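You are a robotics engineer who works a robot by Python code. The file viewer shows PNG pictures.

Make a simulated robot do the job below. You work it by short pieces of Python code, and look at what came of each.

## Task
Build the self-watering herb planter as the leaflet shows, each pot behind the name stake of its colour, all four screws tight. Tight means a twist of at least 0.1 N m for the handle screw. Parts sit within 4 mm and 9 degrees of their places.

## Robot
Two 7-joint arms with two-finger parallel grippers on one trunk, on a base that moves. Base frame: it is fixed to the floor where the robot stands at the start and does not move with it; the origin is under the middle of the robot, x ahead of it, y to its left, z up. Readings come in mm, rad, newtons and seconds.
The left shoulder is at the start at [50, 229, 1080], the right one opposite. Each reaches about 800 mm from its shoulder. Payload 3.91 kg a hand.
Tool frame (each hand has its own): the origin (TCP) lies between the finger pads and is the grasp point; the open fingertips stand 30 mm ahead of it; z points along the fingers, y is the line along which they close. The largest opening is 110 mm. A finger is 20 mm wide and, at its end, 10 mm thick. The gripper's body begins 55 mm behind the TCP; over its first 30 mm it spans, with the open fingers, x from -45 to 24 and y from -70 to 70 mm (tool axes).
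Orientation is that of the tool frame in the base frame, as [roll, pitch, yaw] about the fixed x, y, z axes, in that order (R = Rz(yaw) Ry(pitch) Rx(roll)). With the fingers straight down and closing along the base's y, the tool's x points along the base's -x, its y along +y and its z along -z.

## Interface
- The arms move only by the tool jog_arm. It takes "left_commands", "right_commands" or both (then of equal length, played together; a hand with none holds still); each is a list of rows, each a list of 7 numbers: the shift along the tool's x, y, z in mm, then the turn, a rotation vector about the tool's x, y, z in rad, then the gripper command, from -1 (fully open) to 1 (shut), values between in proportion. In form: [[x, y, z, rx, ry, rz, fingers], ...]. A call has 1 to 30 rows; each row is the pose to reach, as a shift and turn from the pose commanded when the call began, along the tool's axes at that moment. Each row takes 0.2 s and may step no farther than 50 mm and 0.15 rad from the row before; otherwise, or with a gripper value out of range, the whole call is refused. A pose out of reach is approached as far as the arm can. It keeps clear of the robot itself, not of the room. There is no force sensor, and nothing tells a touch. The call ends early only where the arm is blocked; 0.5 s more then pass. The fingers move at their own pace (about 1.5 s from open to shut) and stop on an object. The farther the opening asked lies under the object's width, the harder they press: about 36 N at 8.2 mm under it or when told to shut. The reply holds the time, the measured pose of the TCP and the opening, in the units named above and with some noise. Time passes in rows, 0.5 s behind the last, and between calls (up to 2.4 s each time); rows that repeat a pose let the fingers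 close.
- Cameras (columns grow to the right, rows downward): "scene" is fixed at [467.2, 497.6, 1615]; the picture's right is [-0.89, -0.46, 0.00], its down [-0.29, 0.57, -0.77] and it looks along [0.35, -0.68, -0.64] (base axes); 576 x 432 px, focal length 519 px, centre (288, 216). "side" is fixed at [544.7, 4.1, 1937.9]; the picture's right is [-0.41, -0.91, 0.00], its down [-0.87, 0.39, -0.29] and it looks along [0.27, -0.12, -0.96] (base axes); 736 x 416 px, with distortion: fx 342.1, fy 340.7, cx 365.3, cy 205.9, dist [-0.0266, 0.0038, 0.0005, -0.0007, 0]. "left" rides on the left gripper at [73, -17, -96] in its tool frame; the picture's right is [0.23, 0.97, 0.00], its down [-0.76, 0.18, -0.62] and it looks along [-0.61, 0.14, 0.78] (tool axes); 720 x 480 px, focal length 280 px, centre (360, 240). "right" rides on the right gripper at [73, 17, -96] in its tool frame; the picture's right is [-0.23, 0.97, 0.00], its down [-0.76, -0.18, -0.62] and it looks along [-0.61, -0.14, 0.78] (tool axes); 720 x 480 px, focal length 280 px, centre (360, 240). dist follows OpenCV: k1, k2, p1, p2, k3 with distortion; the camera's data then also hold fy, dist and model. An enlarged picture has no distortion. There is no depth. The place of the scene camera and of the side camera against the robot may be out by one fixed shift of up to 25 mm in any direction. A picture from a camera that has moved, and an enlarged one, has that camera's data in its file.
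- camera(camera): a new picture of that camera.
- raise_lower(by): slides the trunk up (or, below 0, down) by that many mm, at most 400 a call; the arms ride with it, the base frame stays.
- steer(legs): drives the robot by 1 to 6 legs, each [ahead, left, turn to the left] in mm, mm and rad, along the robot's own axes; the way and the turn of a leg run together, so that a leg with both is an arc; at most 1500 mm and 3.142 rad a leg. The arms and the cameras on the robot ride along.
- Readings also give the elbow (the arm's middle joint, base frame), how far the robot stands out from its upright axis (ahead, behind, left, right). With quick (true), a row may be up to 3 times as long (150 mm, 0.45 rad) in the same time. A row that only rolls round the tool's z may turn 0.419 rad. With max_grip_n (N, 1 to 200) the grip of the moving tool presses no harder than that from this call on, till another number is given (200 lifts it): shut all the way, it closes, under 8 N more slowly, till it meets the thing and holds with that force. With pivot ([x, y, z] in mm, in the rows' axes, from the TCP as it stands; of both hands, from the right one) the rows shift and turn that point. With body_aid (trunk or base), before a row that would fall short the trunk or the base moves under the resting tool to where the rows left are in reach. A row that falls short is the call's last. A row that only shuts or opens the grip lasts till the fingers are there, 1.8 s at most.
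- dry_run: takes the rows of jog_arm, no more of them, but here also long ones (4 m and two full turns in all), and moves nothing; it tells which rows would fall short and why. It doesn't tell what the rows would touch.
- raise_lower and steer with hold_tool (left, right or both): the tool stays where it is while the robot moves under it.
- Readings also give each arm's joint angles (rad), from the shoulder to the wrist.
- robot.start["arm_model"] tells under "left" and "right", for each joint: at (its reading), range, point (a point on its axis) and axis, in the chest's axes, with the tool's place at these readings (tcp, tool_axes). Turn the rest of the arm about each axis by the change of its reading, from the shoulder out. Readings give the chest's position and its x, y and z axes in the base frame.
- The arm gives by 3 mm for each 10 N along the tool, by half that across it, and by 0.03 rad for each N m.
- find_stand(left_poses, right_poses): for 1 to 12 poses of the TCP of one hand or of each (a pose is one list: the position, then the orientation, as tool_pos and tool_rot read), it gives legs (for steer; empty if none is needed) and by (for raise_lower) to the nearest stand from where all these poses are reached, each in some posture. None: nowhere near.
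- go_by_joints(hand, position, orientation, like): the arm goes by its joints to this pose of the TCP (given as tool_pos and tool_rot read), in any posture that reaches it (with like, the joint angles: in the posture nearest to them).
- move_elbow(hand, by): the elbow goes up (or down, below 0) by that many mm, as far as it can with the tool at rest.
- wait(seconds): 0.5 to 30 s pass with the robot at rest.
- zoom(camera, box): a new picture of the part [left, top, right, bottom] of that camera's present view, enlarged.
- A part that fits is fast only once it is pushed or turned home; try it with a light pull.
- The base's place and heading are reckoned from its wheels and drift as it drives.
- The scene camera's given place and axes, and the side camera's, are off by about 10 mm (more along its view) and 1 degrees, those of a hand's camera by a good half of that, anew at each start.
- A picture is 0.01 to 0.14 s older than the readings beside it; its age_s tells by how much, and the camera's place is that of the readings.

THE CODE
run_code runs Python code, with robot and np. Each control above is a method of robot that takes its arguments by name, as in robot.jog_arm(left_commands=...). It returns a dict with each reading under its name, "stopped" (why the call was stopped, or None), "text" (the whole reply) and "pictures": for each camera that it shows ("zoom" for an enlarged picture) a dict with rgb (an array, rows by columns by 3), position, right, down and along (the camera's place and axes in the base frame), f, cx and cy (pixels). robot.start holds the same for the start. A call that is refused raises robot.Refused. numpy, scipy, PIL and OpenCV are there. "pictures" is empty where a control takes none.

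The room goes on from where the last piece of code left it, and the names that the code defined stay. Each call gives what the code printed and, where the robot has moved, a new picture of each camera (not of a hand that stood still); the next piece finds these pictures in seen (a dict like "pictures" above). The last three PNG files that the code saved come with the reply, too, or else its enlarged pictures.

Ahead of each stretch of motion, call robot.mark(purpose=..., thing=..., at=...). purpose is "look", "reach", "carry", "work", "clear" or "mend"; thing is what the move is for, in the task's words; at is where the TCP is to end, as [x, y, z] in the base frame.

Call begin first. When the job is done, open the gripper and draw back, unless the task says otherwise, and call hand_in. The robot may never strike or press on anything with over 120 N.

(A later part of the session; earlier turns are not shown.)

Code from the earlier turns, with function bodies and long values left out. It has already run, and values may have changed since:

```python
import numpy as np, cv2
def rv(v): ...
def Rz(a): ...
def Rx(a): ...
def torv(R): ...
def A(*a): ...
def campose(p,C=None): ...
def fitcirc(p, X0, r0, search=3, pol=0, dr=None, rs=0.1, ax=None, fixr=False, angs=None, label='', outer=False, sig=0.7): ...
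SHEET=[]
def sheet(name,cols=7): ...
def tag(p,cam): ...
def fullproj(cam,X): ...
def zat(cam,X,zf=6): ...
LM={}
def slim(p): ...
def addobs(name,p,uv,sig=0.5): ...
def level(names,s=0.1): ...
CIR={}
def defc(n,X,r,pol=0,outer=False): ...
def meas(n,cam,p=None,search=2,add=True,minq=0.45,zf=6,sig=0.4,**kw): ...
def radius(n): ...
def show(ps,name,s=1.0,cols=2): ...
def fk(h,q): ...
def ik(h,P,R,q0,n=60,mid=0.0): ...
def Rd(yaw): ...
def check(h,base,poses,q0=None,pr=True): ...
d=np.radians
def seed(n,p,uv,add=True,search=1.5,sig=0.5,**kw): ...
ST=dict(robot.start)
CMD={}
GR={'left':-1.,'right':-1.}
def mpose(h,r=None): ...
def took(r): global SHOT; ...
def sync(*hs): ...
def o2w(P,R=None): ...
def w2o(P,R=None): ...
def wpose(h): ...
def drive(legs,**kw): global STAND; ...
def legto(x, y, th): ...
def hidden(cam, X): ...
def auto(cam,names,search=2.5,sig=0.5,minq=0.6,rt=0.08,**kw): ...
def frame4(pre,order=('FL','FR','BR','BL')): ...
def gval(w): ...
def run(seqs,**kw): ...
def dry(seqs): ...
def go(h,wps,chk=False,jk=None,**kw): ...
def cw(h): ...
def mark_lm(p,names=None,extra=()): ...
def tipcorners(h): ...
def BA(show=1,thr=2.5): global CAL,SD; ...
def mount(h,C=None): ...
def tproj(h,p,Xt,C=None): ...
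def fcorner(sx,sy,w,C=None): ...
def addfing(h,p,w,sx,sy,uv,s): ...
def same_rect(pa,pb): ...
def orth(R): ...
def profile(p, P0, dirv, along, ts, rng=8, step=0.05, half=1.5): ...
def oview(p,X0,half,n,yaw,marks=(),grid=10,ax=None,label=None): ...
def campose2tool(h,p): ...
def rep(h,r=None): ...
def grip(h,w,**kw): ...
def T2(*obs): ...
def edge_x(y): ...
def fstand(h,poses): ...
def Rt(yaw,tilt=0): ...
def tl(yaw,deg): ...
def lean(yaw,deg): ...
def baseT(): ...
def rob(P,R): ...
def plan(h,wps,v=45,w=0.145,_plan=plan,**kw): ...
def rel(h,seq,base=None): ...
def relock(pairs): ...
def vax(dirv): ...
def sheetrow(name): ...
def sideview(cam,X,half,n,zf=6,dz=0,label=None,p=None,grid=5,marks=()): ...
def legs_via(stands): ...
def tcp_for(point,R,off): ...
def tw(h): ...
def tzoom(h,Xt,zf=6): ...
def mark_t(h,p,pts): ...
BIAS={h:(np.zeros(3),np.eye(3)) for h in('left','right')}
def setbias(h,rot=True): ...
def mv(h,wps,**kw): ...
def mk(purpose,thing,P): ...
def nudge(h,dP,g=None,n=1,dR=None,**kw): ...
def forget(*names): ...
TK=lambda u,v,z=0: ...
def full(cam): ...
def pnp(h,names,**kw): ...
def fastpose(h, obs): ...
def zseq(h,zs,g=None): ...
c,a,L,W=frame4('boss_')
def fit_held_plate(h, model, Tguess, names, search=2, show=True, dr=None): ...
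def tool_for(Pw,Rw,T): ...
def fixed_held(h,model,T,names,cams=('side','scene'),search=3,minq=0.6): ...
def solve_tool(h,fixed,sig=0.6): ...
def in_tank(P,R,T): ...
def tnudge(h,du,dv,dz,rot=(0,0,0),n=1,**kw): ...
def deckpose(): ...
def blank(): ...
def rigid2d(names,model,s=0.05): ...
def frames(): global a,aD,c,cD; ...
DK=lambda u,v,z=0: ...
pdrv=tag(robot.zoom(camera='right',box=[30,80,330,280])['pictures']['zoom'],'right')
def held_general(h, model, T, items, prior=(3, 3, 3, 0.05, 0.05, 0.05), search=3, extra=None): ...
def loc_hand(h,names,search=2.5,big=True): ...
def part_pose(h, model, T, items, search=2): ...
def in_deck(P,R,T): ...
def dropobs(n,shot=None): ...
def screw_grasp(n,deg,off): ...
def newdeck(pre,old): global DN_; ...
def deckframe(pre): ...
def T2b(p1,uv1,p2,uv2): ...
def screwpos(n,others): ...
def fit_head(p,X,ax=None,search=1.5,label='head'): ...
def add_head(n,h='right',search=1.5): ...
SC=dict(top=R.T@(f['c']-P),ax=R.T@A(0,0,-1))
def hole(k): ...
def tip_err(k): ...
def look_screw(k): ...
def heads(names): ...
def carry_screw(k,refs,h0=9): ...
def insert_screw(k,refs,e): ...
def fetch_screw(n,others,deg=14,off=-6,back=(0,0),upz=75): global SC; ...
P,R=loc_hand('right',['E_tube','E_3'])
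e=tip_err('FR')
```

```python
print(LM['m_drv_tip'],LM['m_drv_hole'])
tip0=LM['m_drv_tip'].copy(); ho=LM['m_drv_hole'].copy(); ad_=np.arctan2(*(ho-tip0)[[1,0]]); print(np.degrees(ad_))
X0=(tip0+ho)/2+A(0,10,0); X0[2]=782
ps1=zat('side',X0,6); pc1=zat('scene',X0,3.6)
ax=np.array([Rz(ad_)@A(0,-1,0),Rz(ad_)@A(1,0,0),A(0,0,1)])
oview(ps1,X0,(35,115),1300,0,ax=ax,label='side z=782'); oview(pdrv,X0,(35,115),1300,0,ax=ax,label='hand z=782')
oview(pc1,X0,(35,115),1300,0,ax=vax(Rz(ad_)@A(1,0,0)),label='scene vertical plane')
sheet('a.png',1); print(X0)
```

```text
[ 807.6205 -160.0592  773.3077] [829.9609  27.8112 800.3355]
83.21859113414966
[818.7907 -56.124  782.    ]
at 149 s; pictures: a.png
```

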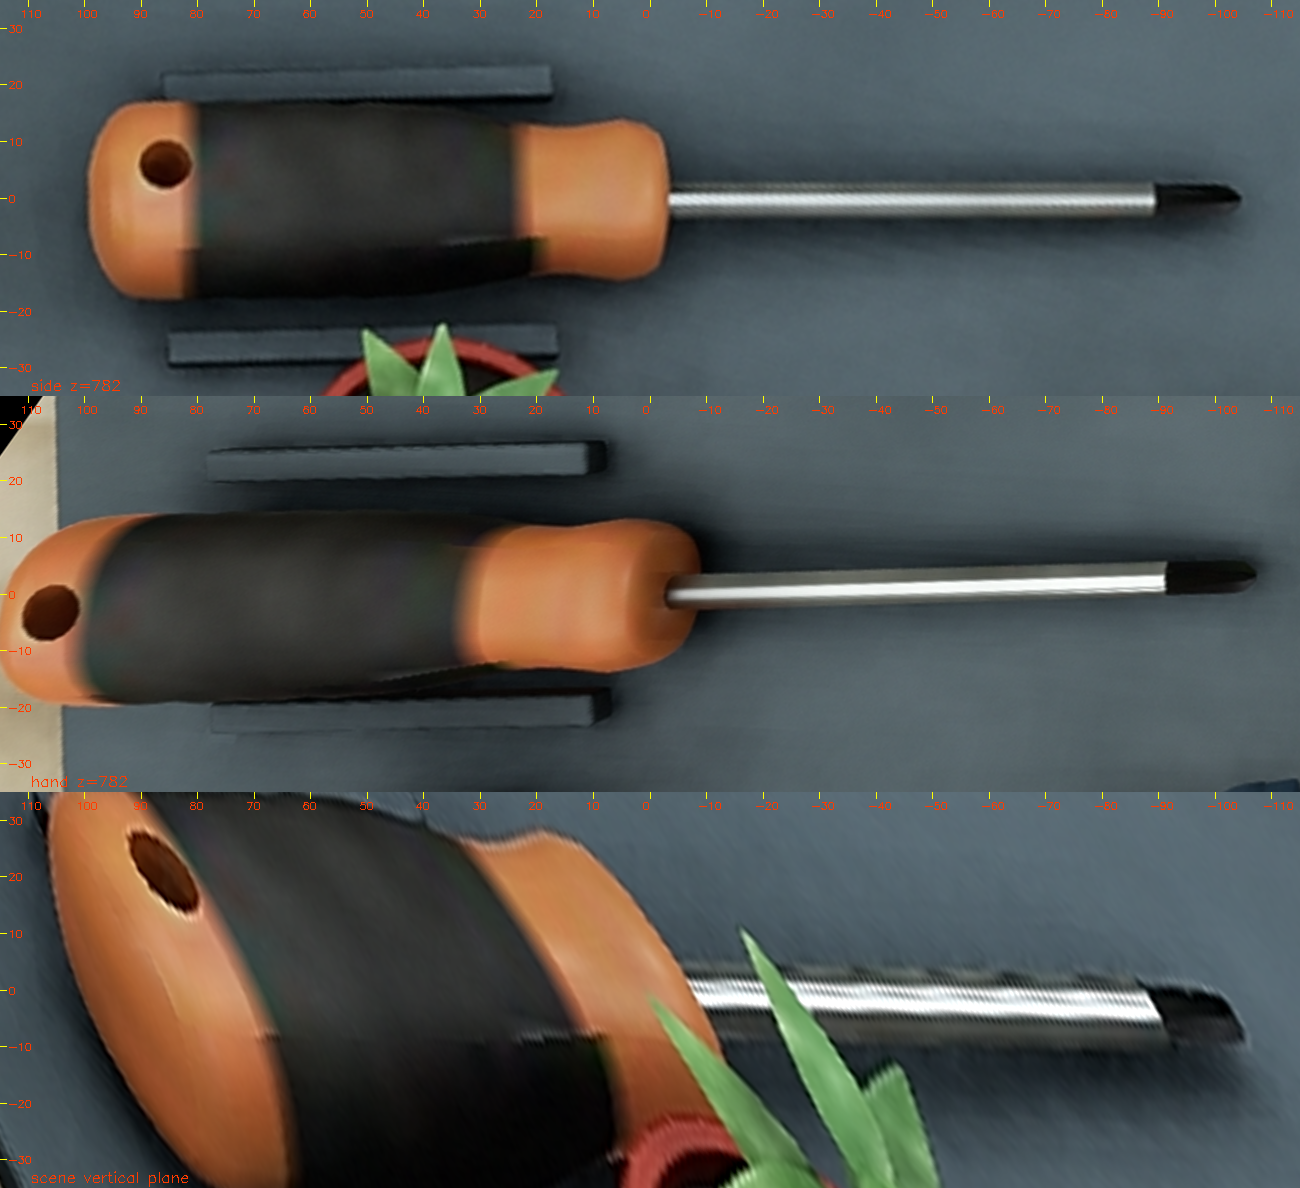

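```python
sd=Rz(ad_)@A(1,0,0); lat=Rz(ad_)@A(0,-1,0)
Droot=X0+(-3)*sd+0.15*lat; Droot[2]=780.6; Djun=X0-89.5*sd+1.3*lat; Djun[2]=775.7
Dax=(Droot-Djun)/np.linalg.norm(Droot-Djun); print(Droot,Dax)
DRV0=dict(root=Droot.copy(),ax=Dax.copy())
Pb,tb=baseT(); print(Pb,np.degrees(tb))
base=(Pb[0],Pb[1],tb,1071)
yawD=np.degrees(np.arctan2(Dax[1],Dax[0]))-180
Rg=lean(yawD,20); Pg=tcp_for(Droot+11*Dax,Rg,(0,0,22.5))
check('right',base,[('hover',Pg+A(0,0,100),Rg),('grip',Pg,Rg)],ST['right_joint angles'])
for tilt in (0,30):
  for hp in ((400,-30,1000),(430,-60,960)):
    Q=Rx(d(tilt)); axd=Q@A(0,1,0)
    Rr=Q@lean(-90,17); Pr=A(*hp)-Rr@A(0,0,22.5)
    print(tilt,hp); check('right',(0,0,0,1071),[('hand',Pr,Rr)],ST['right_joint angles'])
    for sx in (1,-1):
        xl=Q@A(0,0,sx); zl=-axd; Rl=np.array([xl,np.cross(zl,xl),zl]).T; Pl=A(*hp)+56*axd
        check('left',(0,0,0,1071),[('pre%d'%sx,Pl+80*axd,Rl),('take%d'%sx,Pl,Rl)],ST['left_joint angles'])
for base in [(846,-1102,d(-6),1180),(860,-1105,d(4),1180)]:
    print(base); check('left',base,[(k,hole(k)+A(0,0,175),Rd(d(80))) for k in ('FR','BR','BL','FL')],ST['left_joint angles'])
```

```text
[818.5854 -59.1207 780.6   ] [0.1047 0.9929 0.0566]
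[ 308.4421 -518.8972   -0.4154] 82.27927472173496
hover      err   0.0 margin 0.60 [ 1.89  1.22 -1.96  1.54 -1.56  1.15  0.29] elbow [ 840. -419. 1103.]
grip       err   0.0 margin 0.53 [ 1.7   1.18 -2.04  1.5  -1.6   0.89  0.32] elbow [ 837. -403. 1080.]
0 (400, -30, 1000)
hand       err   0.0 margin 0.49 [ 1.77  0.54 -1.38  1.85 -1.26  1.51 -0.21] elbow [ 319. -372. 1129.]
pre1       err   0.0 margin 0.45 [ 0.56  0.91 -0.54  2.    2.41 -0.91  1.99] elbow [169. 468. 913.]
take1      err   0.0 margin 0.49 [ 0.71  0.75 -0.75  2.02  2.21 -0.73  2.13] elbow [214. 431. 902.]
pre-1      err   0.0 margin 0.45 [ 0.56  0.92 -0.54  2.    2.42 -0.91 -1.16] elbow [169. 468. 913.]
take-1     err   0.0 margin 0.49 [ 0.71  0.76 -0.75  2.02  2.21 -0.73 -1.01] elbow [214. 432. 903.]
0 (430, -60, 960)
hand       err   0.0 margin 0.61 [ 1.79  0.63 -1.55  1.82 -1.26  1.4  -0.36] elbow [ 307. -394. 1128.]
pre1       err   0.0 margin 0.45 [ 0.65  0.82 -0.72  1.86  2.41 -0.88  1.86] elbow [196. 446. 904.]
take1      err   0.0 margin 0.61 [ 0.76  0.65 -0.88  1.85  2.26 -0.71  1.97] elbow [235. 405. 894.]
pre-1      err   0.0 margin 0.45 [ 0.65  0.82 -0.72  1.86  2.41 -0.88 -1.28] elbow [196. 446. 904.]
take-1     err   0.0 margin 0.61 [ 0.76  0.65 -0.88  1.85  2.26 -0.71 -1.17] elbow [235. 405. 894.]
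30 (400, -30, 1000)
hand       err   0.0 margin 0.50 [ 1.99  0.84 -1.82  2.01 -0.84  0.8  -0.64] elbow [ 254. -448. 1156.]
pre1       err   0.0 margin 0.50 [ 1.67  1.04 -1.38  2.    2.37 -0.93  2.42] elbow [ 224.  486. 1093.]
take1      err   0.0 margin 0.47 [ 1.65  0.86 -1.49  2.03  2.2  -0.73  2.53] elbow [ 267.  451. 1090.]
pre-1      err   0.0 margin 0.51 [ 1.59  1.03 -1.29  2.    2.32 -0.97 -0.69] elbow [ 227.  484. 1081.]
take-1     err   0.0 margin 0.49 [ 1.57  0.85 -1.4   2.03  2.14 -0.77 -0.57] elbow [ 269.  449. 1075.]
30 (430, -60, 960)
hand       err   0.0 margin 0.59 [ 1.97  0.87 -1.96  1.92 -0.75  0.78 -0.88] elbow [ 251. -453. 1148.]
pre1       err   0.0 margin 0.56 [ 1.6   0.92 -1.44  1.92  2.3  -0.86  2.37] elbow [ 255.  463. 1080.]
take1      err   0.0 margin 0.54 [ 1.58  0.73 -1.54  1.9   2.16 -0.68  2.47] elbow [ 294.  421. 1073.]
pre-1      err   0.0 margin 0.60 [ 1.5   0.9  -1.31  1.92  2.22 -0.91 -0.72] elbow [ 257.  460. 1061.]
take-1     err   0.0 margin 0.61 [ 1.48  0.72 -1.42  1.9   2.06 -0.74 -0.62] elbow [ 294.  420. 1051.]
(846, -1102, np.float64(-0.10471975511965978), 1180)
FR         err   0.0 margin 0.07 [ 1.42  2.22 -1.32  2.45  1.73 -1.58  1.73] elbow [ 777. -605. 1211.]
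BR         err   0.0 margin 0.29 [ 1.21  1.88 -1.14  2.22  1.71 -1.57  1.87] elbow [ 882. -573. 1215.]
BL         err   0.0 margin 0.39 [ 1.01  1.7  -1.    0.98  1.62 -1.62  0.8 ] elbow [ 937. -570. 1202.]
FL         err   0.0 margin 0.56 [ 0.97  2.   -1.25  1.2   1.88 -1.44  0.72] elbow [ 861. -582. 1249.]
(860, -1105, np.float64(0.06981317007977318), 1180)
FR         err   0.0 margin 0.11 [ 1.29  1.94 -1.19  2.4   1.73 -1.57  1.81] elbow [ 784. -585. 1214.]
BR         err   0.0 margin 0.33 [ 1.23  1.58 -1.09  2.16  1.65 -1.68  1.91] elbow [ 889. -563. 1184.]
BL         err   0.0 margin 0.30 [ 1.5   1.43 -1.32  0.93  1.46 -1.7   0.82] elbow [ 936. -565. 1180.]
FL         err   0.0 margin 0.37 [ 1.2   1.73 -1.16  1.19  1.61 -1.63  0.8 ] elbow [ 847. -567. 1199.]
at 149 s; pictures: none, as the robot has not moved
```

```python
P,R=cw('right'); mk('clear','screw',P+A(0,0,60)); BIAS['right']=(A(-1.0,0.5,1.3),np.eye(3))
mk('reach','screwdriver',Pg)
r=mv('right',[(P+A(-8,0,65),None),(Pg+A(40,-110,165),Rg,gval(42)),(Pg-45*Rg[:,2]+A(0,0,15),Rg)],chk=True,blend=35,vend=(15,10))
P,R=loc_hand('right',['hold1','hold2','hold3'],search=3); setbias('right'); SHEET.clear()
pd2=tag(robot.zoom(camera='right',box=[180,0,540,330])['pictures']['zoom'],'right')
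X1=Droot+0*Dax
axd=np.array([np.cross(Dax,A(0,0,1))/np.linalg.norm(np.cross(Dax,A(0,0,1))),Dax,A(0,0,1)]); axd[2]=np.cross(axd[0],axd[1])
oview(pd2,X1,(35,110),1100,0,ax=axd,marks=[np.array([X1-101*Dax,X1+102*Dax])])
for k in ('FL','BL','BR','FR'):
    X=hole(k)+A(0,0,7.5); oview(zat('side',X,8),X,9,200,a,grid=2,marks=[X],label=k); oview(zat('scene',X,8),X,9,200,a,grid=2,marks=[X],label=k)
big_=SHEET.pop(0); sheet('b.png',8); SHEET.append(big_); sheet('a.png')
```

```text
dry: every row is in reach
right at [818.2 -71.1 856.5] meas-cmd [-0.1  0.6 -1.9] [-0.0013  0.0009  0.0015] cam [-1.2 -0.6 -0.8] [-0.0021 -0.0002  0.0006] open 41.8 q [ 1.56  1.29 -1.67  1.62 -1.69  1.13  0.33] chest z 1070.9 t 153.8
right ok: {'hold1': [-0.3, -0.9], 'hold2': [-0.3, -0.8], 'hold3': [-0.4, -0.8]}
bias [-1.11  0.22 -1.07] [-0.0018 -0.0004  0.0006]
at 154 s; pictures: scene, right, side, b.png, a.png
```

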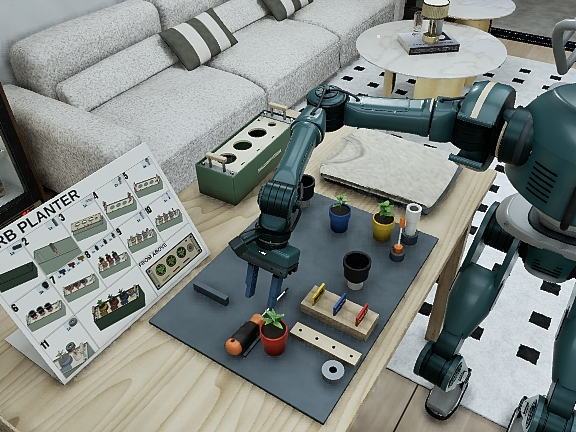

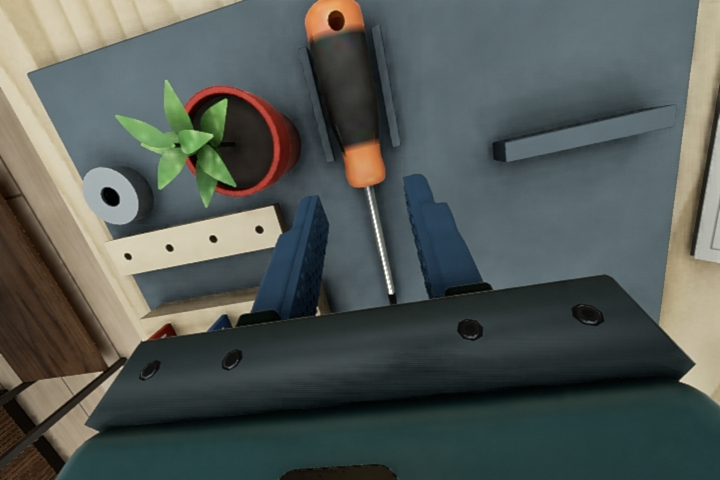

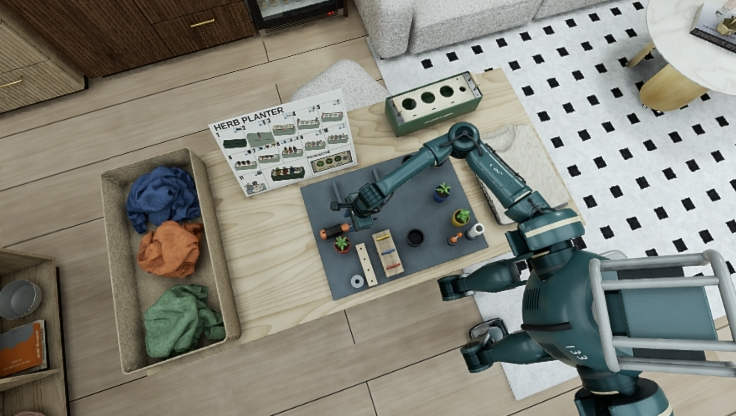

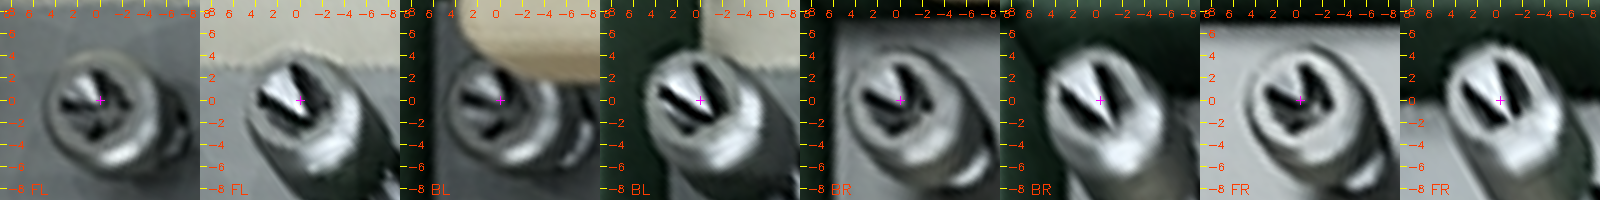

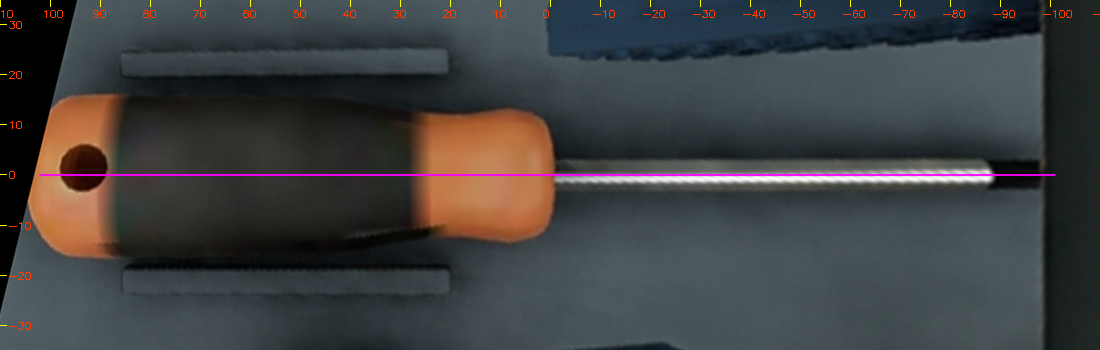

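```python
Pg=tcp_for(Droot+16.5*Dax,Rg,(0,0,22.5)); BIAS['right']=(A(-1.1,0.3,0.3),rv([-0.0018,-0.0004,0.0006]))
mv('right',[(Pg+A(0,0,0.7),Rg)],v=20,vend=(12,6))
P,R=loc_hand('right',['hold1','hold2','hold3'],search=3); setbias('right'); SHEET.clear()
t=R.T@(Droot+16.5*Dax-P); print('grip point in tool',t); dP=R@(t-A(0,0,22.5))
s=nudge('right',dP*A(0.9,0.5,0.9),g=gval(34)); s.append((s[-1][0],s[-1][1],1.0)); run({'right':s})
P,R=loc_hand('right',['hold1','hold2','hold3'],search=3); setbias('right'); SHEET.clear()
DR=dict(root=R.T@(Droot-P),ax=R.T@Dax); print(DR); Ppick,Rpick=P.copy(),R.copy()
pd2=tag(robot.zoom(camera='right',box=[180,0,540,330])['pictures']['zoom'],'right')
oview(pd2,Droot,(35,110),1100,0,ax=axd,marks=[np.array([Droot-101*Dax,Droot+102*Dax])]); sheet('a.png')
```

```text
right at [821.6 -51.  803.1] meas-cmd [ 1.  -0.3  0.1] [-0.0031  0.0005  0.0021] cam [-1.5  1.5  0.6] [-0.0027 -0.0005  0.0012] open 41.8 q [ 1.45  1.2  -1.69  1.48 -1.7   1.    0.31] chest z 1070.9 t 155.2
right ok: {'hold1': [-0.4, 0.1], 'hold2': [-0.3, 0.1], 'hold3': [-0.3, 0.1]}
bias [-0.9   1.41  0.83] [-0.0027 -0.0005  0.0012]
grip point in tool [-1.462  -0.0827 23.2731]
right at [821.3 -50.7 803.2] meas-cmd [0.9 0.6 1.3] [-0.0031  0.0005  0.0021] cam [-1.8  1.1  2.2] [-0.0022 -0.0014  0.001 ] open 26.6 q [ 1.45  1.2  -1.69  1.49 -1.7   1.    0.31] chest z 1070.9 t 155.9
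right ok: {'hold1': [-1.8, -0.4], 'hold2': [-2.1, -0.4]}
bias [-0.62  1.19  1.35] [-0.002  -0.0019  0.0014]
{'root': array([-16.3672,  -0.3067,  18.2206]), 'ax': array([0.9575, 0.0009, 0.2883])}
at 156 s; pictures: scene, right, side, a.png
```

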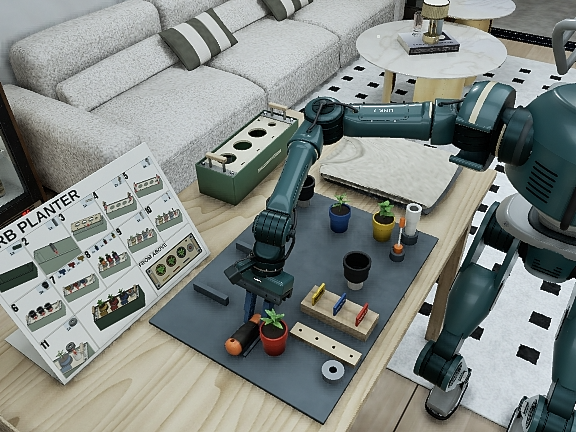

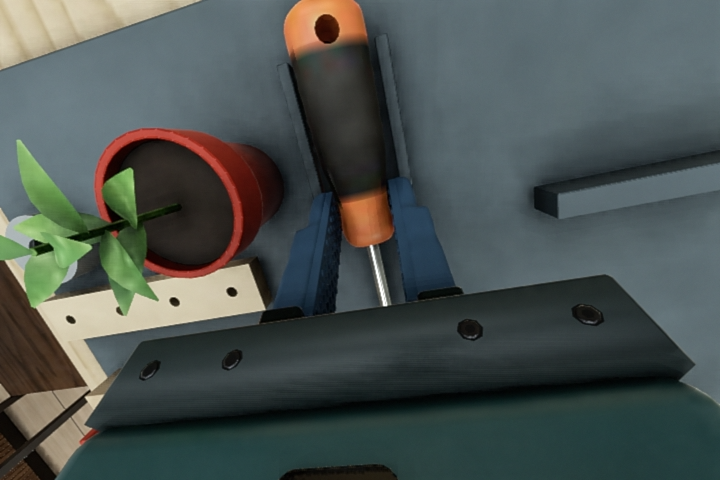

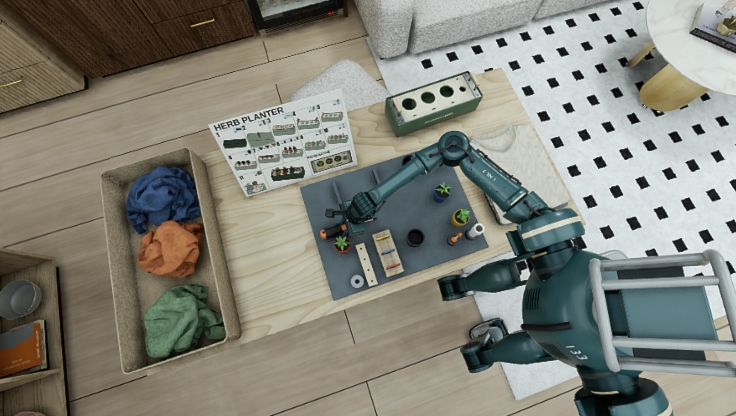

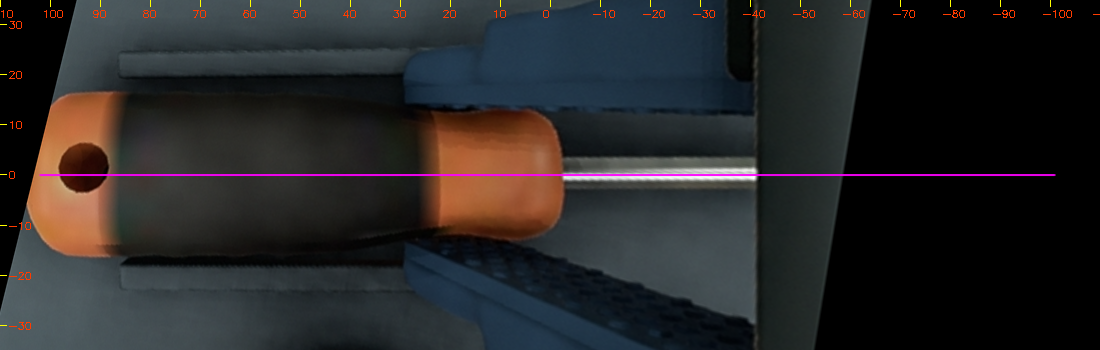

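```python
ref_drv=pd2
Q=Rx(d(30)); hp=A(420,-50,985)
Rr=Q@lean(-90,16.8); Prr,Rrw=rob(hp-Rr@A(0,0,22.5),Rr)
def left_take(P,R,back=0,s=69):
    axw=R@DR['ax']; yl=R[:,1]-axw*(R[:,1]@axw); yl/=np.linalg.norm(yl); zl=-axw
    Rl=np.array([np.cross(yl,zl),yl,zl]).T
    if Rl[2,0]>0: Rl=Rl@Rz(np.pi)
    return P+R@DR['root']+(s+back)*axw,Rl
Pl,Rl=left_take(Prr,Rrw,back=85)
Pc,Rc=cw('right')
sr=plan('right',[(Pc+A(0,-8,45),None),(Pc+A(-10,-25,150),None),(Prr,Rrw)],blend=50,v=38)
sl=plan('left',[(Pl+A(-40,0,15),Rl,gval(52)),(Pl,Rl)],v=20,w=0.11); print(len(sr),len(sl))
sl=[(CMD['left'][0],CMD['left'][1],GR['left'])]*max(0,len(sr)-len(sl))+sl
if dry({'right':sr}) and dry({'left':sl}):
    mk('carry','screwdriver',Prr); run({'right':sr,'left':sl})
    pd3=tag(robot.zoom(camera='right',box=[180,0,540,330])['pictures']['zoom'],'right')
    show([ref_drv,pd3],'a.png')
```

```text
17 20
dry: every row is in reach
dry: every row is in reach
right at [ 430.5 -114.   999.9] meas-cmd [-0.2 -2.3 -0.1] [-0.0017 -0.0014  0.0004] cam [-0.5 -1.3  1. ] [-0.0019 -0.0008 -0.0009] open 26.3 q [ 1.57  0.88 -1.38  1.97 -1.09  1.03 -0.56] chest z 1073.1 t 161.0
left at [ 297.5  -94.8 1052.5] meas-cmd [ 1.1 -1.2 -0.2] [-0.0009 -0.0013 -0.0054] cam [ 2.5 -3.3  0.8] [-0.0006 -0.001  -0.0023] open 51.8 q [ 1.51  0.94 -1.25  1.95  2.24 -0.96 -0.68] chest z 1073.1 t 161.0
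at 161 s; pictures: scene, right, left, side, a.png
```

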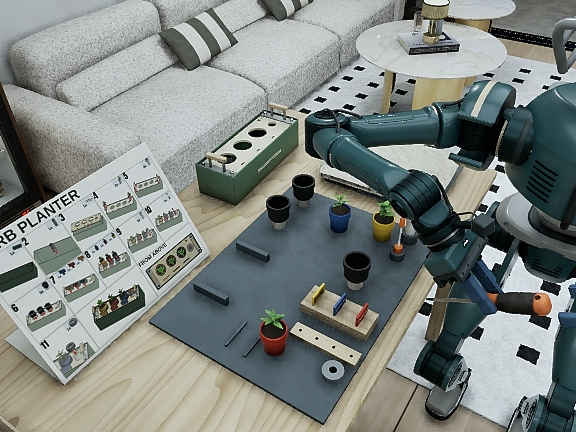

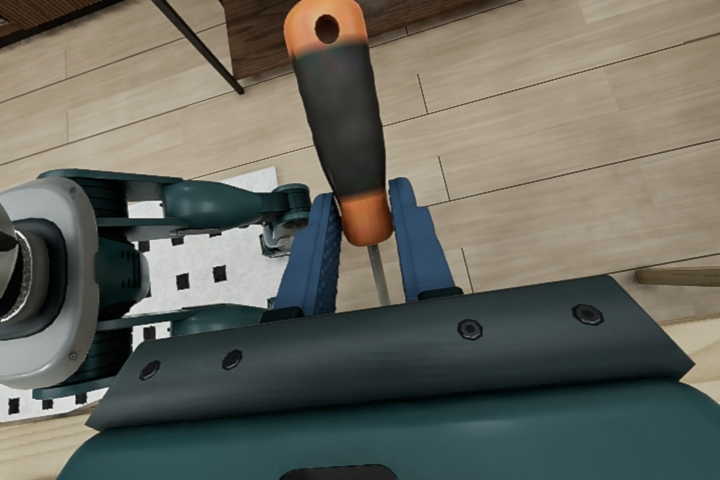

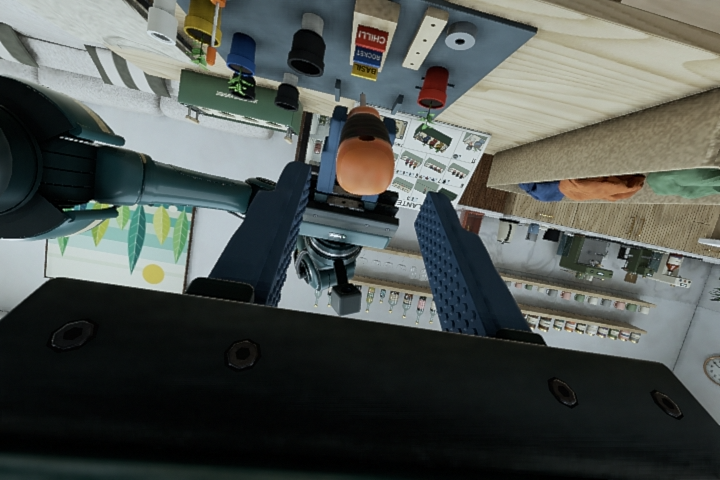

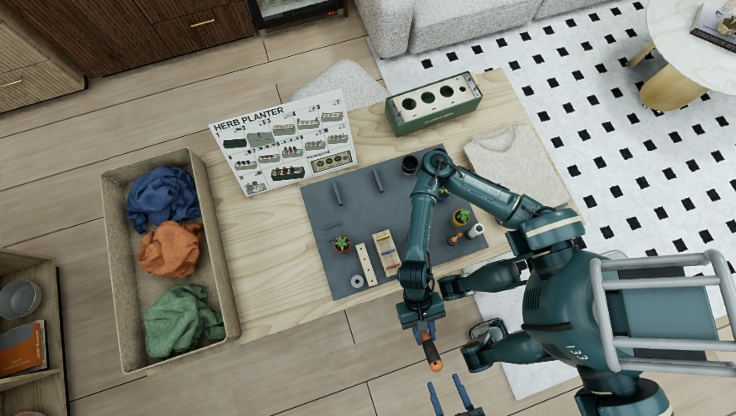

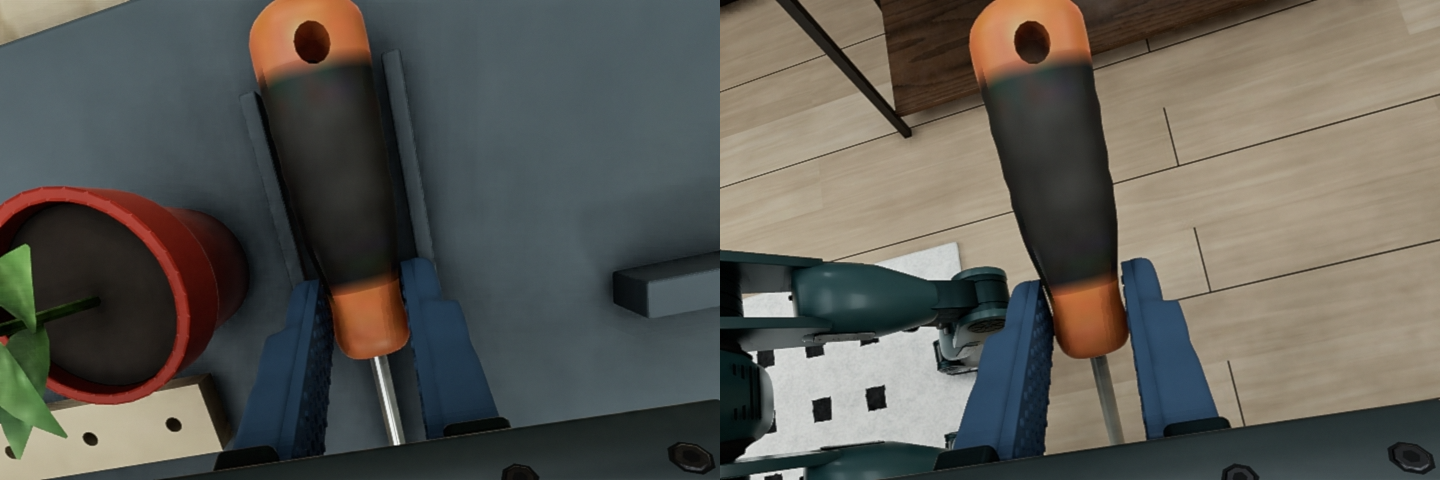

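```python
def drv_world(h,D):
    P,R=tw(h); return P+R@D['root'],R@D['ax']
def drv_view(cam,root,axw,zf,label,half=(25,115),n=1150,mid=0,extra=()):
    X=root+mid*axw; p=zat(cam,X,zf); o,_=campose(p); vdir=X-o; up=np.cross(axw,vdir); up/=np.linalg.norm(up)
    oview(p,X,half,n,0,ax=np.array([up,axw,np.cross(up,axw)]),marks=[np.array([root-101.5*axw,root+102*axw])]+list(extra),label=label); return p
P,R=loc_hand('left',['cap','hold1','hold2','hold3'],search=6); sheet('b.png')
root,axw=drv_world('right',DR)
drv_view('scene',root,axw,3.3,'scene'); drv_view('side',root,axw,6,'side')
sheet('a.png',1)
Pl_,Rl_=tw('left'); print('root in left',Rl_.T@(root-Pl_),'axis',Rl_.T@axw)
pl=tzoom('left',A(0,0,100),4); mark_t('left',pl,[(str(s_),Rl_.T@(root+s_*axw-Pl_)) for s_ in (-101.5,0,90,102)]); sheet('c.png')
```

```text
left ok: {'cap': [2.4, -1.5], 'hold1': [3.0, -1.8], 'hold2': [2.8, -1.9], 'hold3': [2.5, -1.9]}
root in left [  0.5711   0.3629 150.9999] axis [ 0.0011  0.0007 -1.    ]
at 161 s; pictures: b.png, a.png, c.png
```

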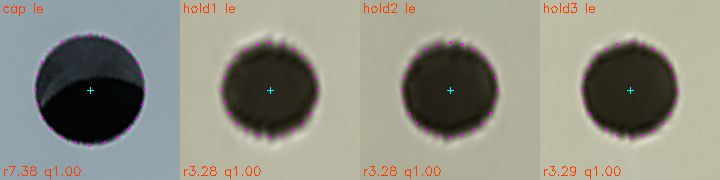

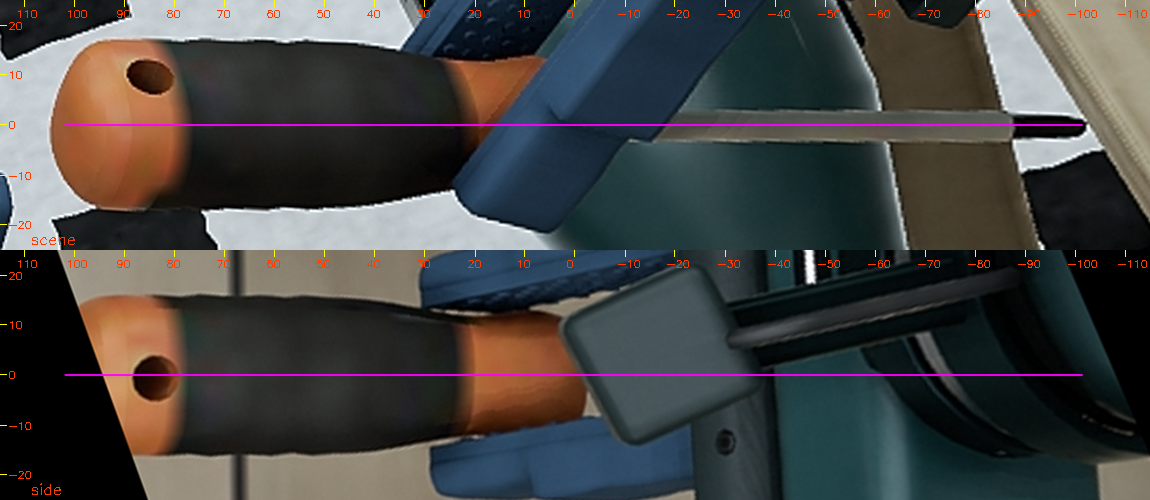

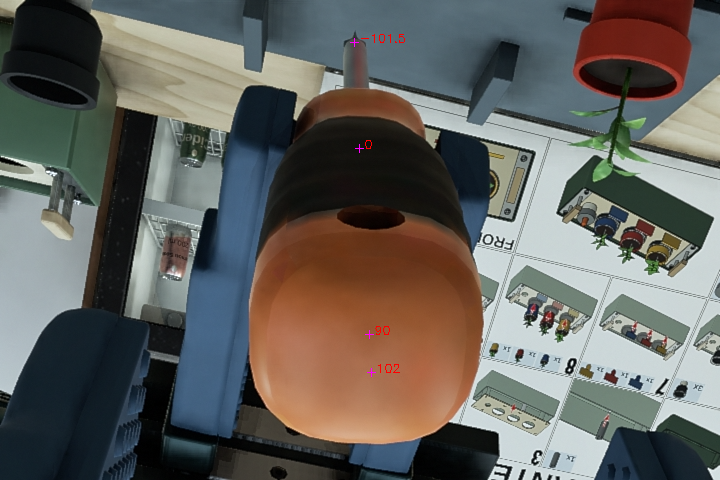

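```python
setbias('left')
Pl,Rl=left_take(*tw('right'))
mk('reach','screwdriver',Pl)
mv('left',[(Pl,Rl)],v=22,vend=(15,8))
P,R=loc_hand('left',['cap','hold1','hold2','hold3'],search=4); SHEET.clear(); setbias('left')
root,axw=drv_world('right',DR)
Pl_,Rl_=tw('left'); print('root in left',Rl_.T@(root-Pl_),'axis',Rl_.T@axw)
pl=tzoom('left',A(0,0,60),2.5); mark_t('left',pl,[(str(s_),Rl_.T@(root+s_*axw-Pl_)) for s_ in (-101.5,0,90,102)]+[('z%d'%z,A(0,0,z)) for z in(170,70)])
sheet('c.png')
fl=[Pl_+Rl_@A(x,y,30) for x in(-9.7,9.7) for y in(-26,26)]
drv_view('scene',root,axw,3.3,'scene',extra=fl,half=(40,115)); sheet('a.png',1)
```

```text
bias [ 2.31 -1.92  0.01] [ 0.0001 -0.     -0.0012]
left at [ 367.6 -104.  1008.8] meas-cmd [ 1.  -1.1 -2.2] [ 0.0016 -0.0006 -0.0049] cam [ 1.4 -3.2 -0.8] [ 0.0028 -0.0012 -0.0032] open 51.8 q [ 1.51  0.76 -1.38  1.95  2.08 -0.78 -0.57] chest z 1070.5 t 162.7
left ok: {'cap': [2.2, -1.7], 'hold1': [2.9, -2.2], 'hold2': [2.5, -2.2], 'hold3': [2.2, -2.3]}
bias [ 1.52 -1.36 -1.8 ] [ 0.0034 -0.0003 -0.0016]
root in left [-2.0079 -0.5336 68.8374] axis [ 0.0002  0.0013 -1.    ]
at 163 s; pictures: scene, left, side, c.png, a.png
```

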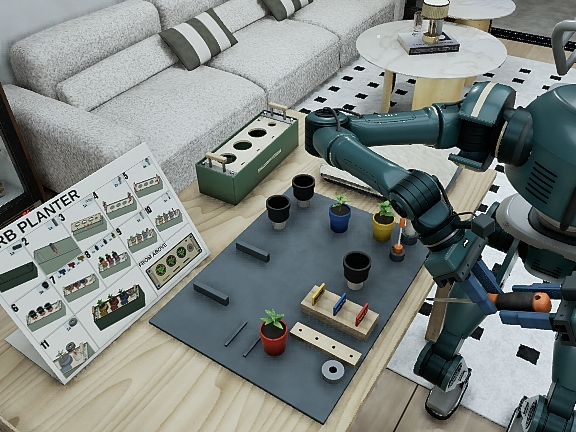

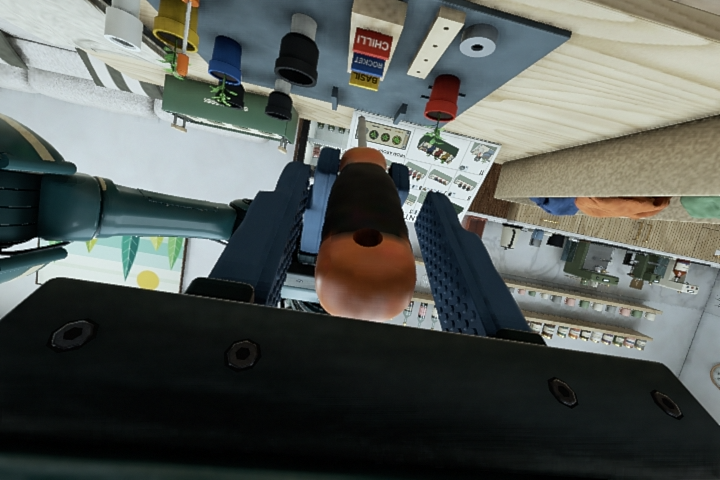

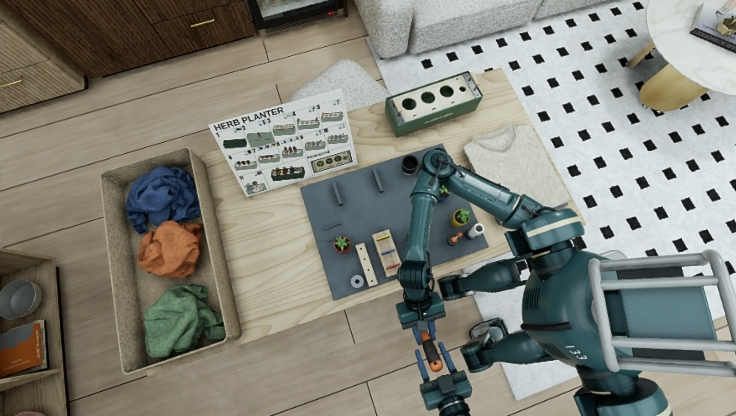

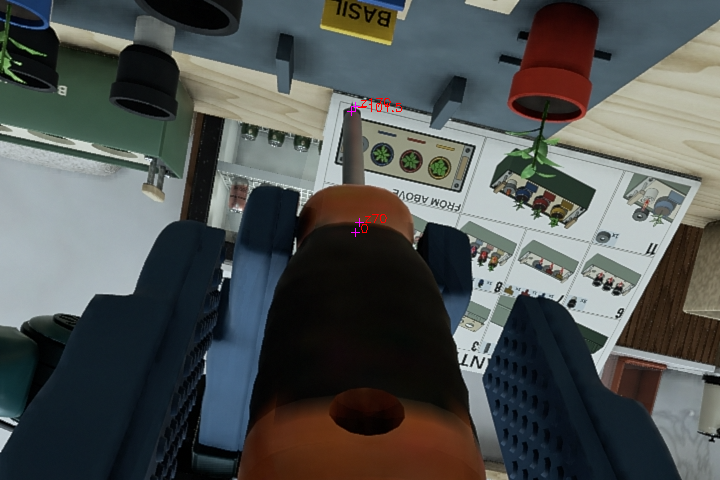

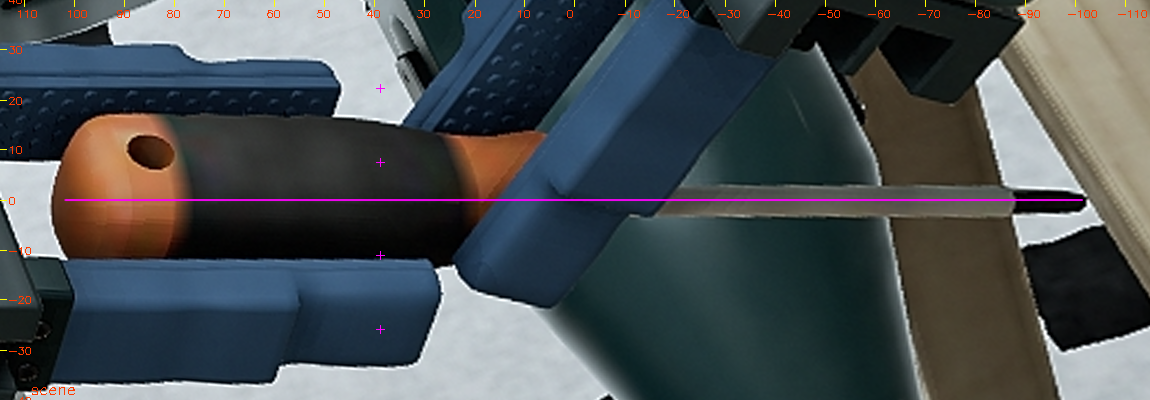

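```python
s=nudge('left',Rl_@A(-1.6,-0.4,0),g=gval(42),n=2); s.append((s[-1][0],s[-1][1],1.0)); run({'left':s})
P,R=loc_hand('left',['cap','hold1','hold2','hold3'],search=4); SHEET.clear()
root,axw=drv_world('right',DR)
Pl_,Rl_=tw('left'); DLh=dict(root=Rl_.T@(root-Pl_),ax=Rl_.T@axw); print(DLh)
pl=tzoom('left',A(0,0,165),6); mark_t('left',pl,[('z%d'%z,A(0,0,z)) for z in(170,120)]); sheet('a.png')
```

```text
left at [ 367.7 -105.1 1010.7] meas-cmd [ 0.4 -1.7 -1.7] [ 0.0012 -0.0005 -0.0077] cam [ 2.8 -2.  -1.1] [ 0.0022 -0.0001 -0.004 ] open 33.1 q [ 1.51  0.76 -1.38  1.95  2.08 -0.78 -0.57] chest z 1070.5 t 163.8
left ok: {'cap': [2.9, -0.8], 'hold1': [3.4, -1.1], 'hold2': [3.1, -1.1], 'hold3': [3.0, -1.2]}
{'root': array([-0.3658, -0.1516, 68.5468]), 'ax': array([ 0.0011,  0.0007, -1.    ])}
at 164 s; pictures: scene, left, side, a.png
```

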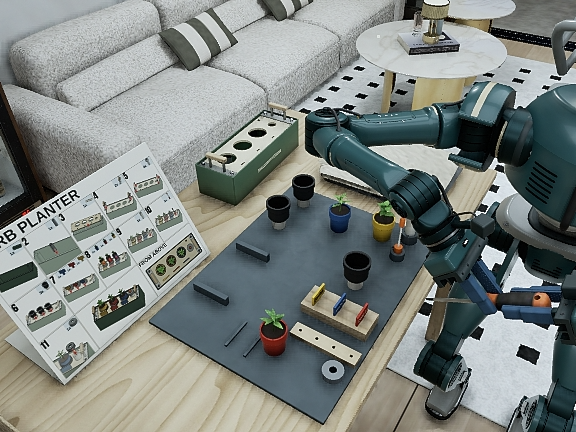

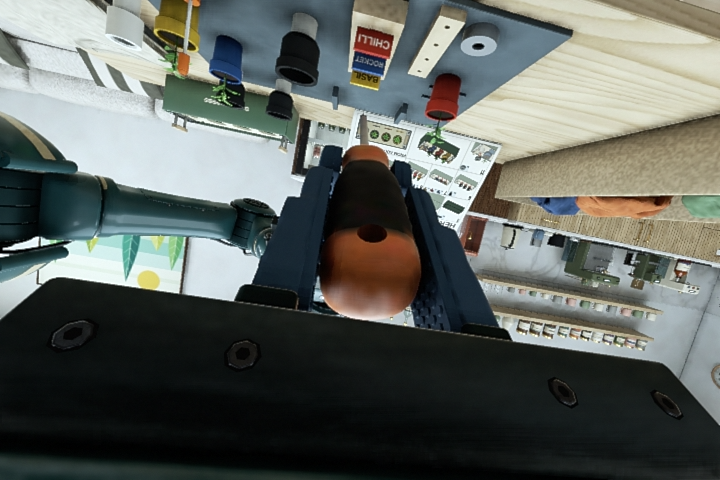

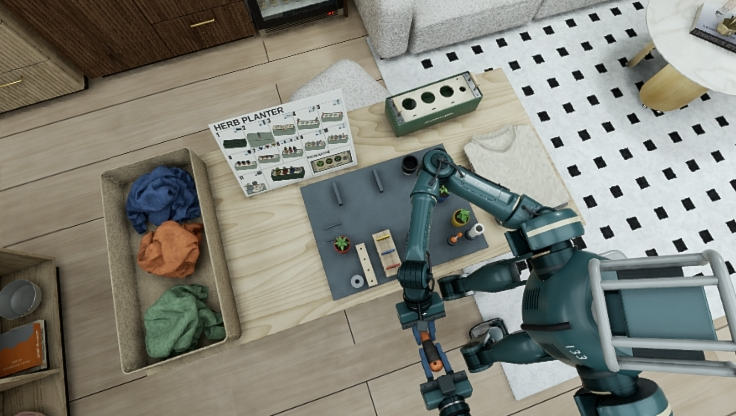

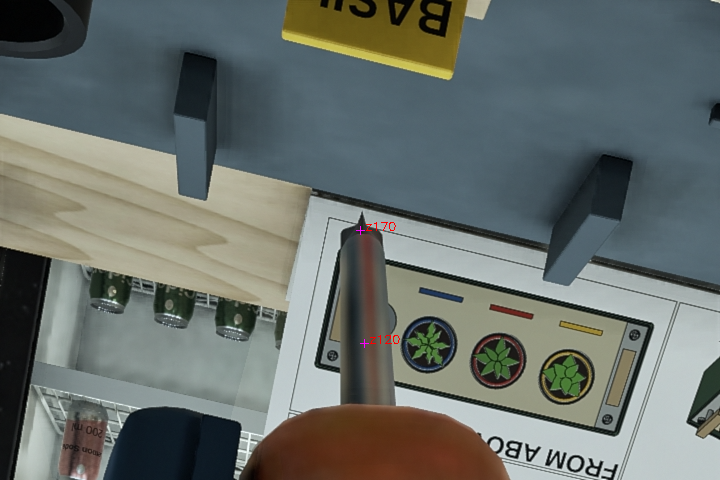

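```python
Pc,Rc=cw('right'); mk('clear','screwdriver',Pc-70*Rc[:,2])
grip('right',46)
Pp,Rpk=rob((330,-320,1020),Q.T@Q@lean(-90,10))
sr=plan('right',[(Pc-65*Rc[:,2],None),(Pp,Rpk,gval(46))],blend=25,v=30)
Plc,Rlc=cw('left'); Pb,tb=baseT(); xl=Rz(-tb)@Rlc[:,0]; print(xl)
Ptv,Rtv=rob((400,200,1030),Rd(d(-90)))
print(np.linalg.norm(torv(Rtv@Rlc.T)))
sl=plan('left',[(Ptv,Rtv)],v=25,w=0.12); sl=[(CMD['left'][0],CMD['left'][1],1.0)]*5+sl; print(len(sr),len(sl))
if dry({'right':sr}) and dry({'left':sl}):
    mk('carry','screwdriver',hole('FR')+A(0,0,200)); run({'right':sr,'left':sl})
    def trunk(by):
        r=robot.raise_lower(by=float(by)); took(r)
        for h in CMD: CMD[h]=(CMD[h][0]+A(0,0,by),CMD[h][1])
        for h in CMD: rep(h)
        print(r['trunk travel left (down, up)'])
    trunk(150)
blank()
```

```text
right at [ 430.4 -114.1  999.8] meas-cmd [-0.3 -2.4 -0.2] [-0.0017 -0.0014 -0.0016] cam [-0.6 -1.4  0.9] [-0.0019 -0.001  -0.0029] open 45.4 q [ 1.61  0.89 -1.41  1.97 -1.08  1.01 -0.56] chest z 1070.5 t 164.6
[-0.0018  0.4997 -0.8662]
1.0475405269480655
11 15
dry: every row is in reach
dry: every row is in reach
right at [ 669.4 -233.6 1018.9] meas-cmd [-0.5  1.3 -0.7] [-0.0031  0.0052  0.0048] cam [-0.2  0.6  0.6] [0.0012 0.0038 0.0021] open 45.4 q [ 1.83  1.4  -1.35  2.12 -1.14  1.82 -0.76] chest z 1068.7 t 168.1
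left at [ 167.2  -95.9 1032.5] meas-cmd [ 3.2 -0.2  2.9] [-0.0001  0.0052  0.0002] cam [ 4.4 -1.2  2.7] [0.0017 0.0049 0.0004] open 33.1 q [ 2.    0.86 -1.6   1.92  1.94 -1.76 -0.48] chest z 1068.7 t 168.1
left at [ 167.3  -95.  1180.7] meas-cmd [3.3 0.6 1.1] [0.0006 0.0021 0.0022] cam [ 2.8 -0.2  1.5] [-0.0007  0.0033  0.0021] open 33.1 q [ 2.    0.86 -1.6   1.92  1.94 -1.75 -0.48] chest z 1219.6 t 170.6
right at [ 669.8 -233.7 1168.4] meas-cmd [-0.1  1.1 -1.2] [-0.0031  0.0052  0.0048] cam [ 0.2  1.6 -0.6] [-0.0004  0.0033  0.0045] open 45.4 q [ 1.84  1.41 -1.37  2.12 -1.14  1.82 -0.76] chest z 1219.6 t 170.6
[-439.0, 64.0]
at 171 s; pictures: scene, right, left, side, z.png
```

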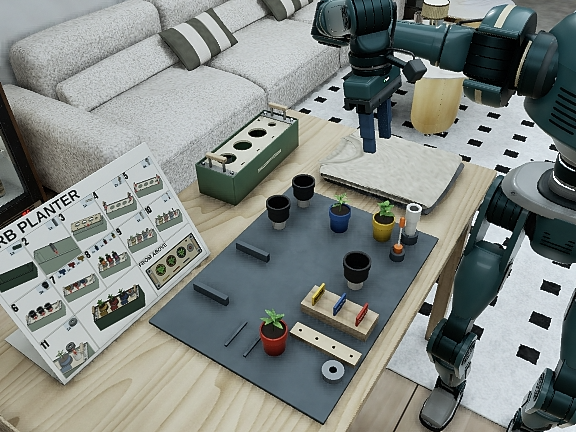

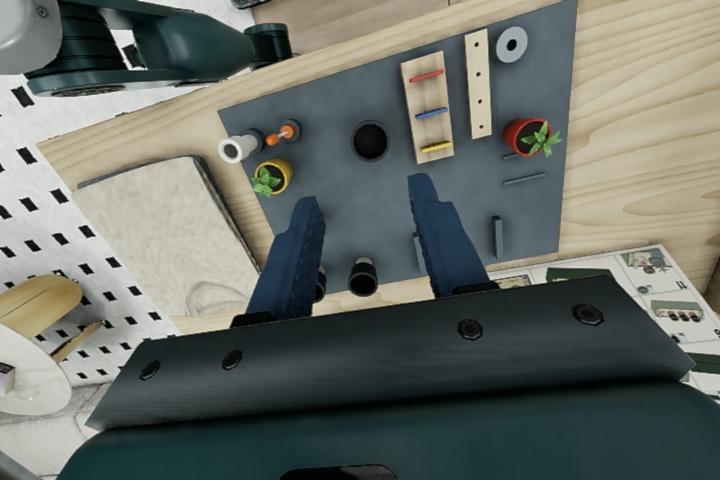

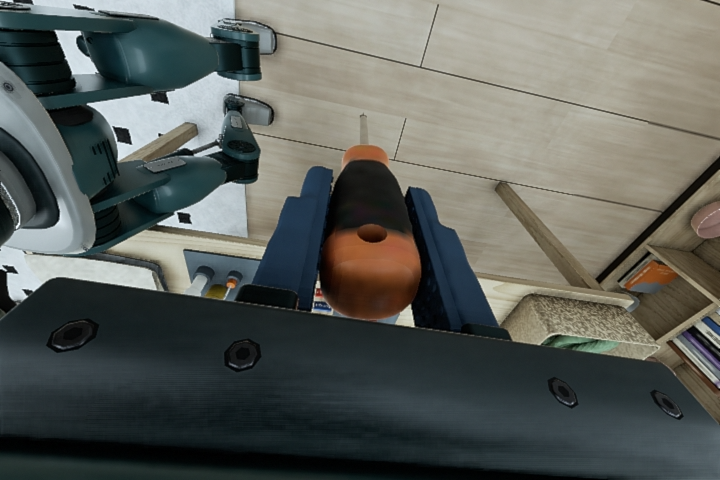

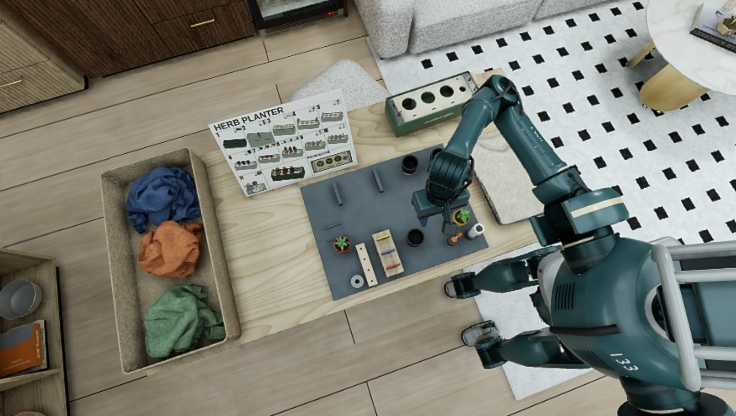

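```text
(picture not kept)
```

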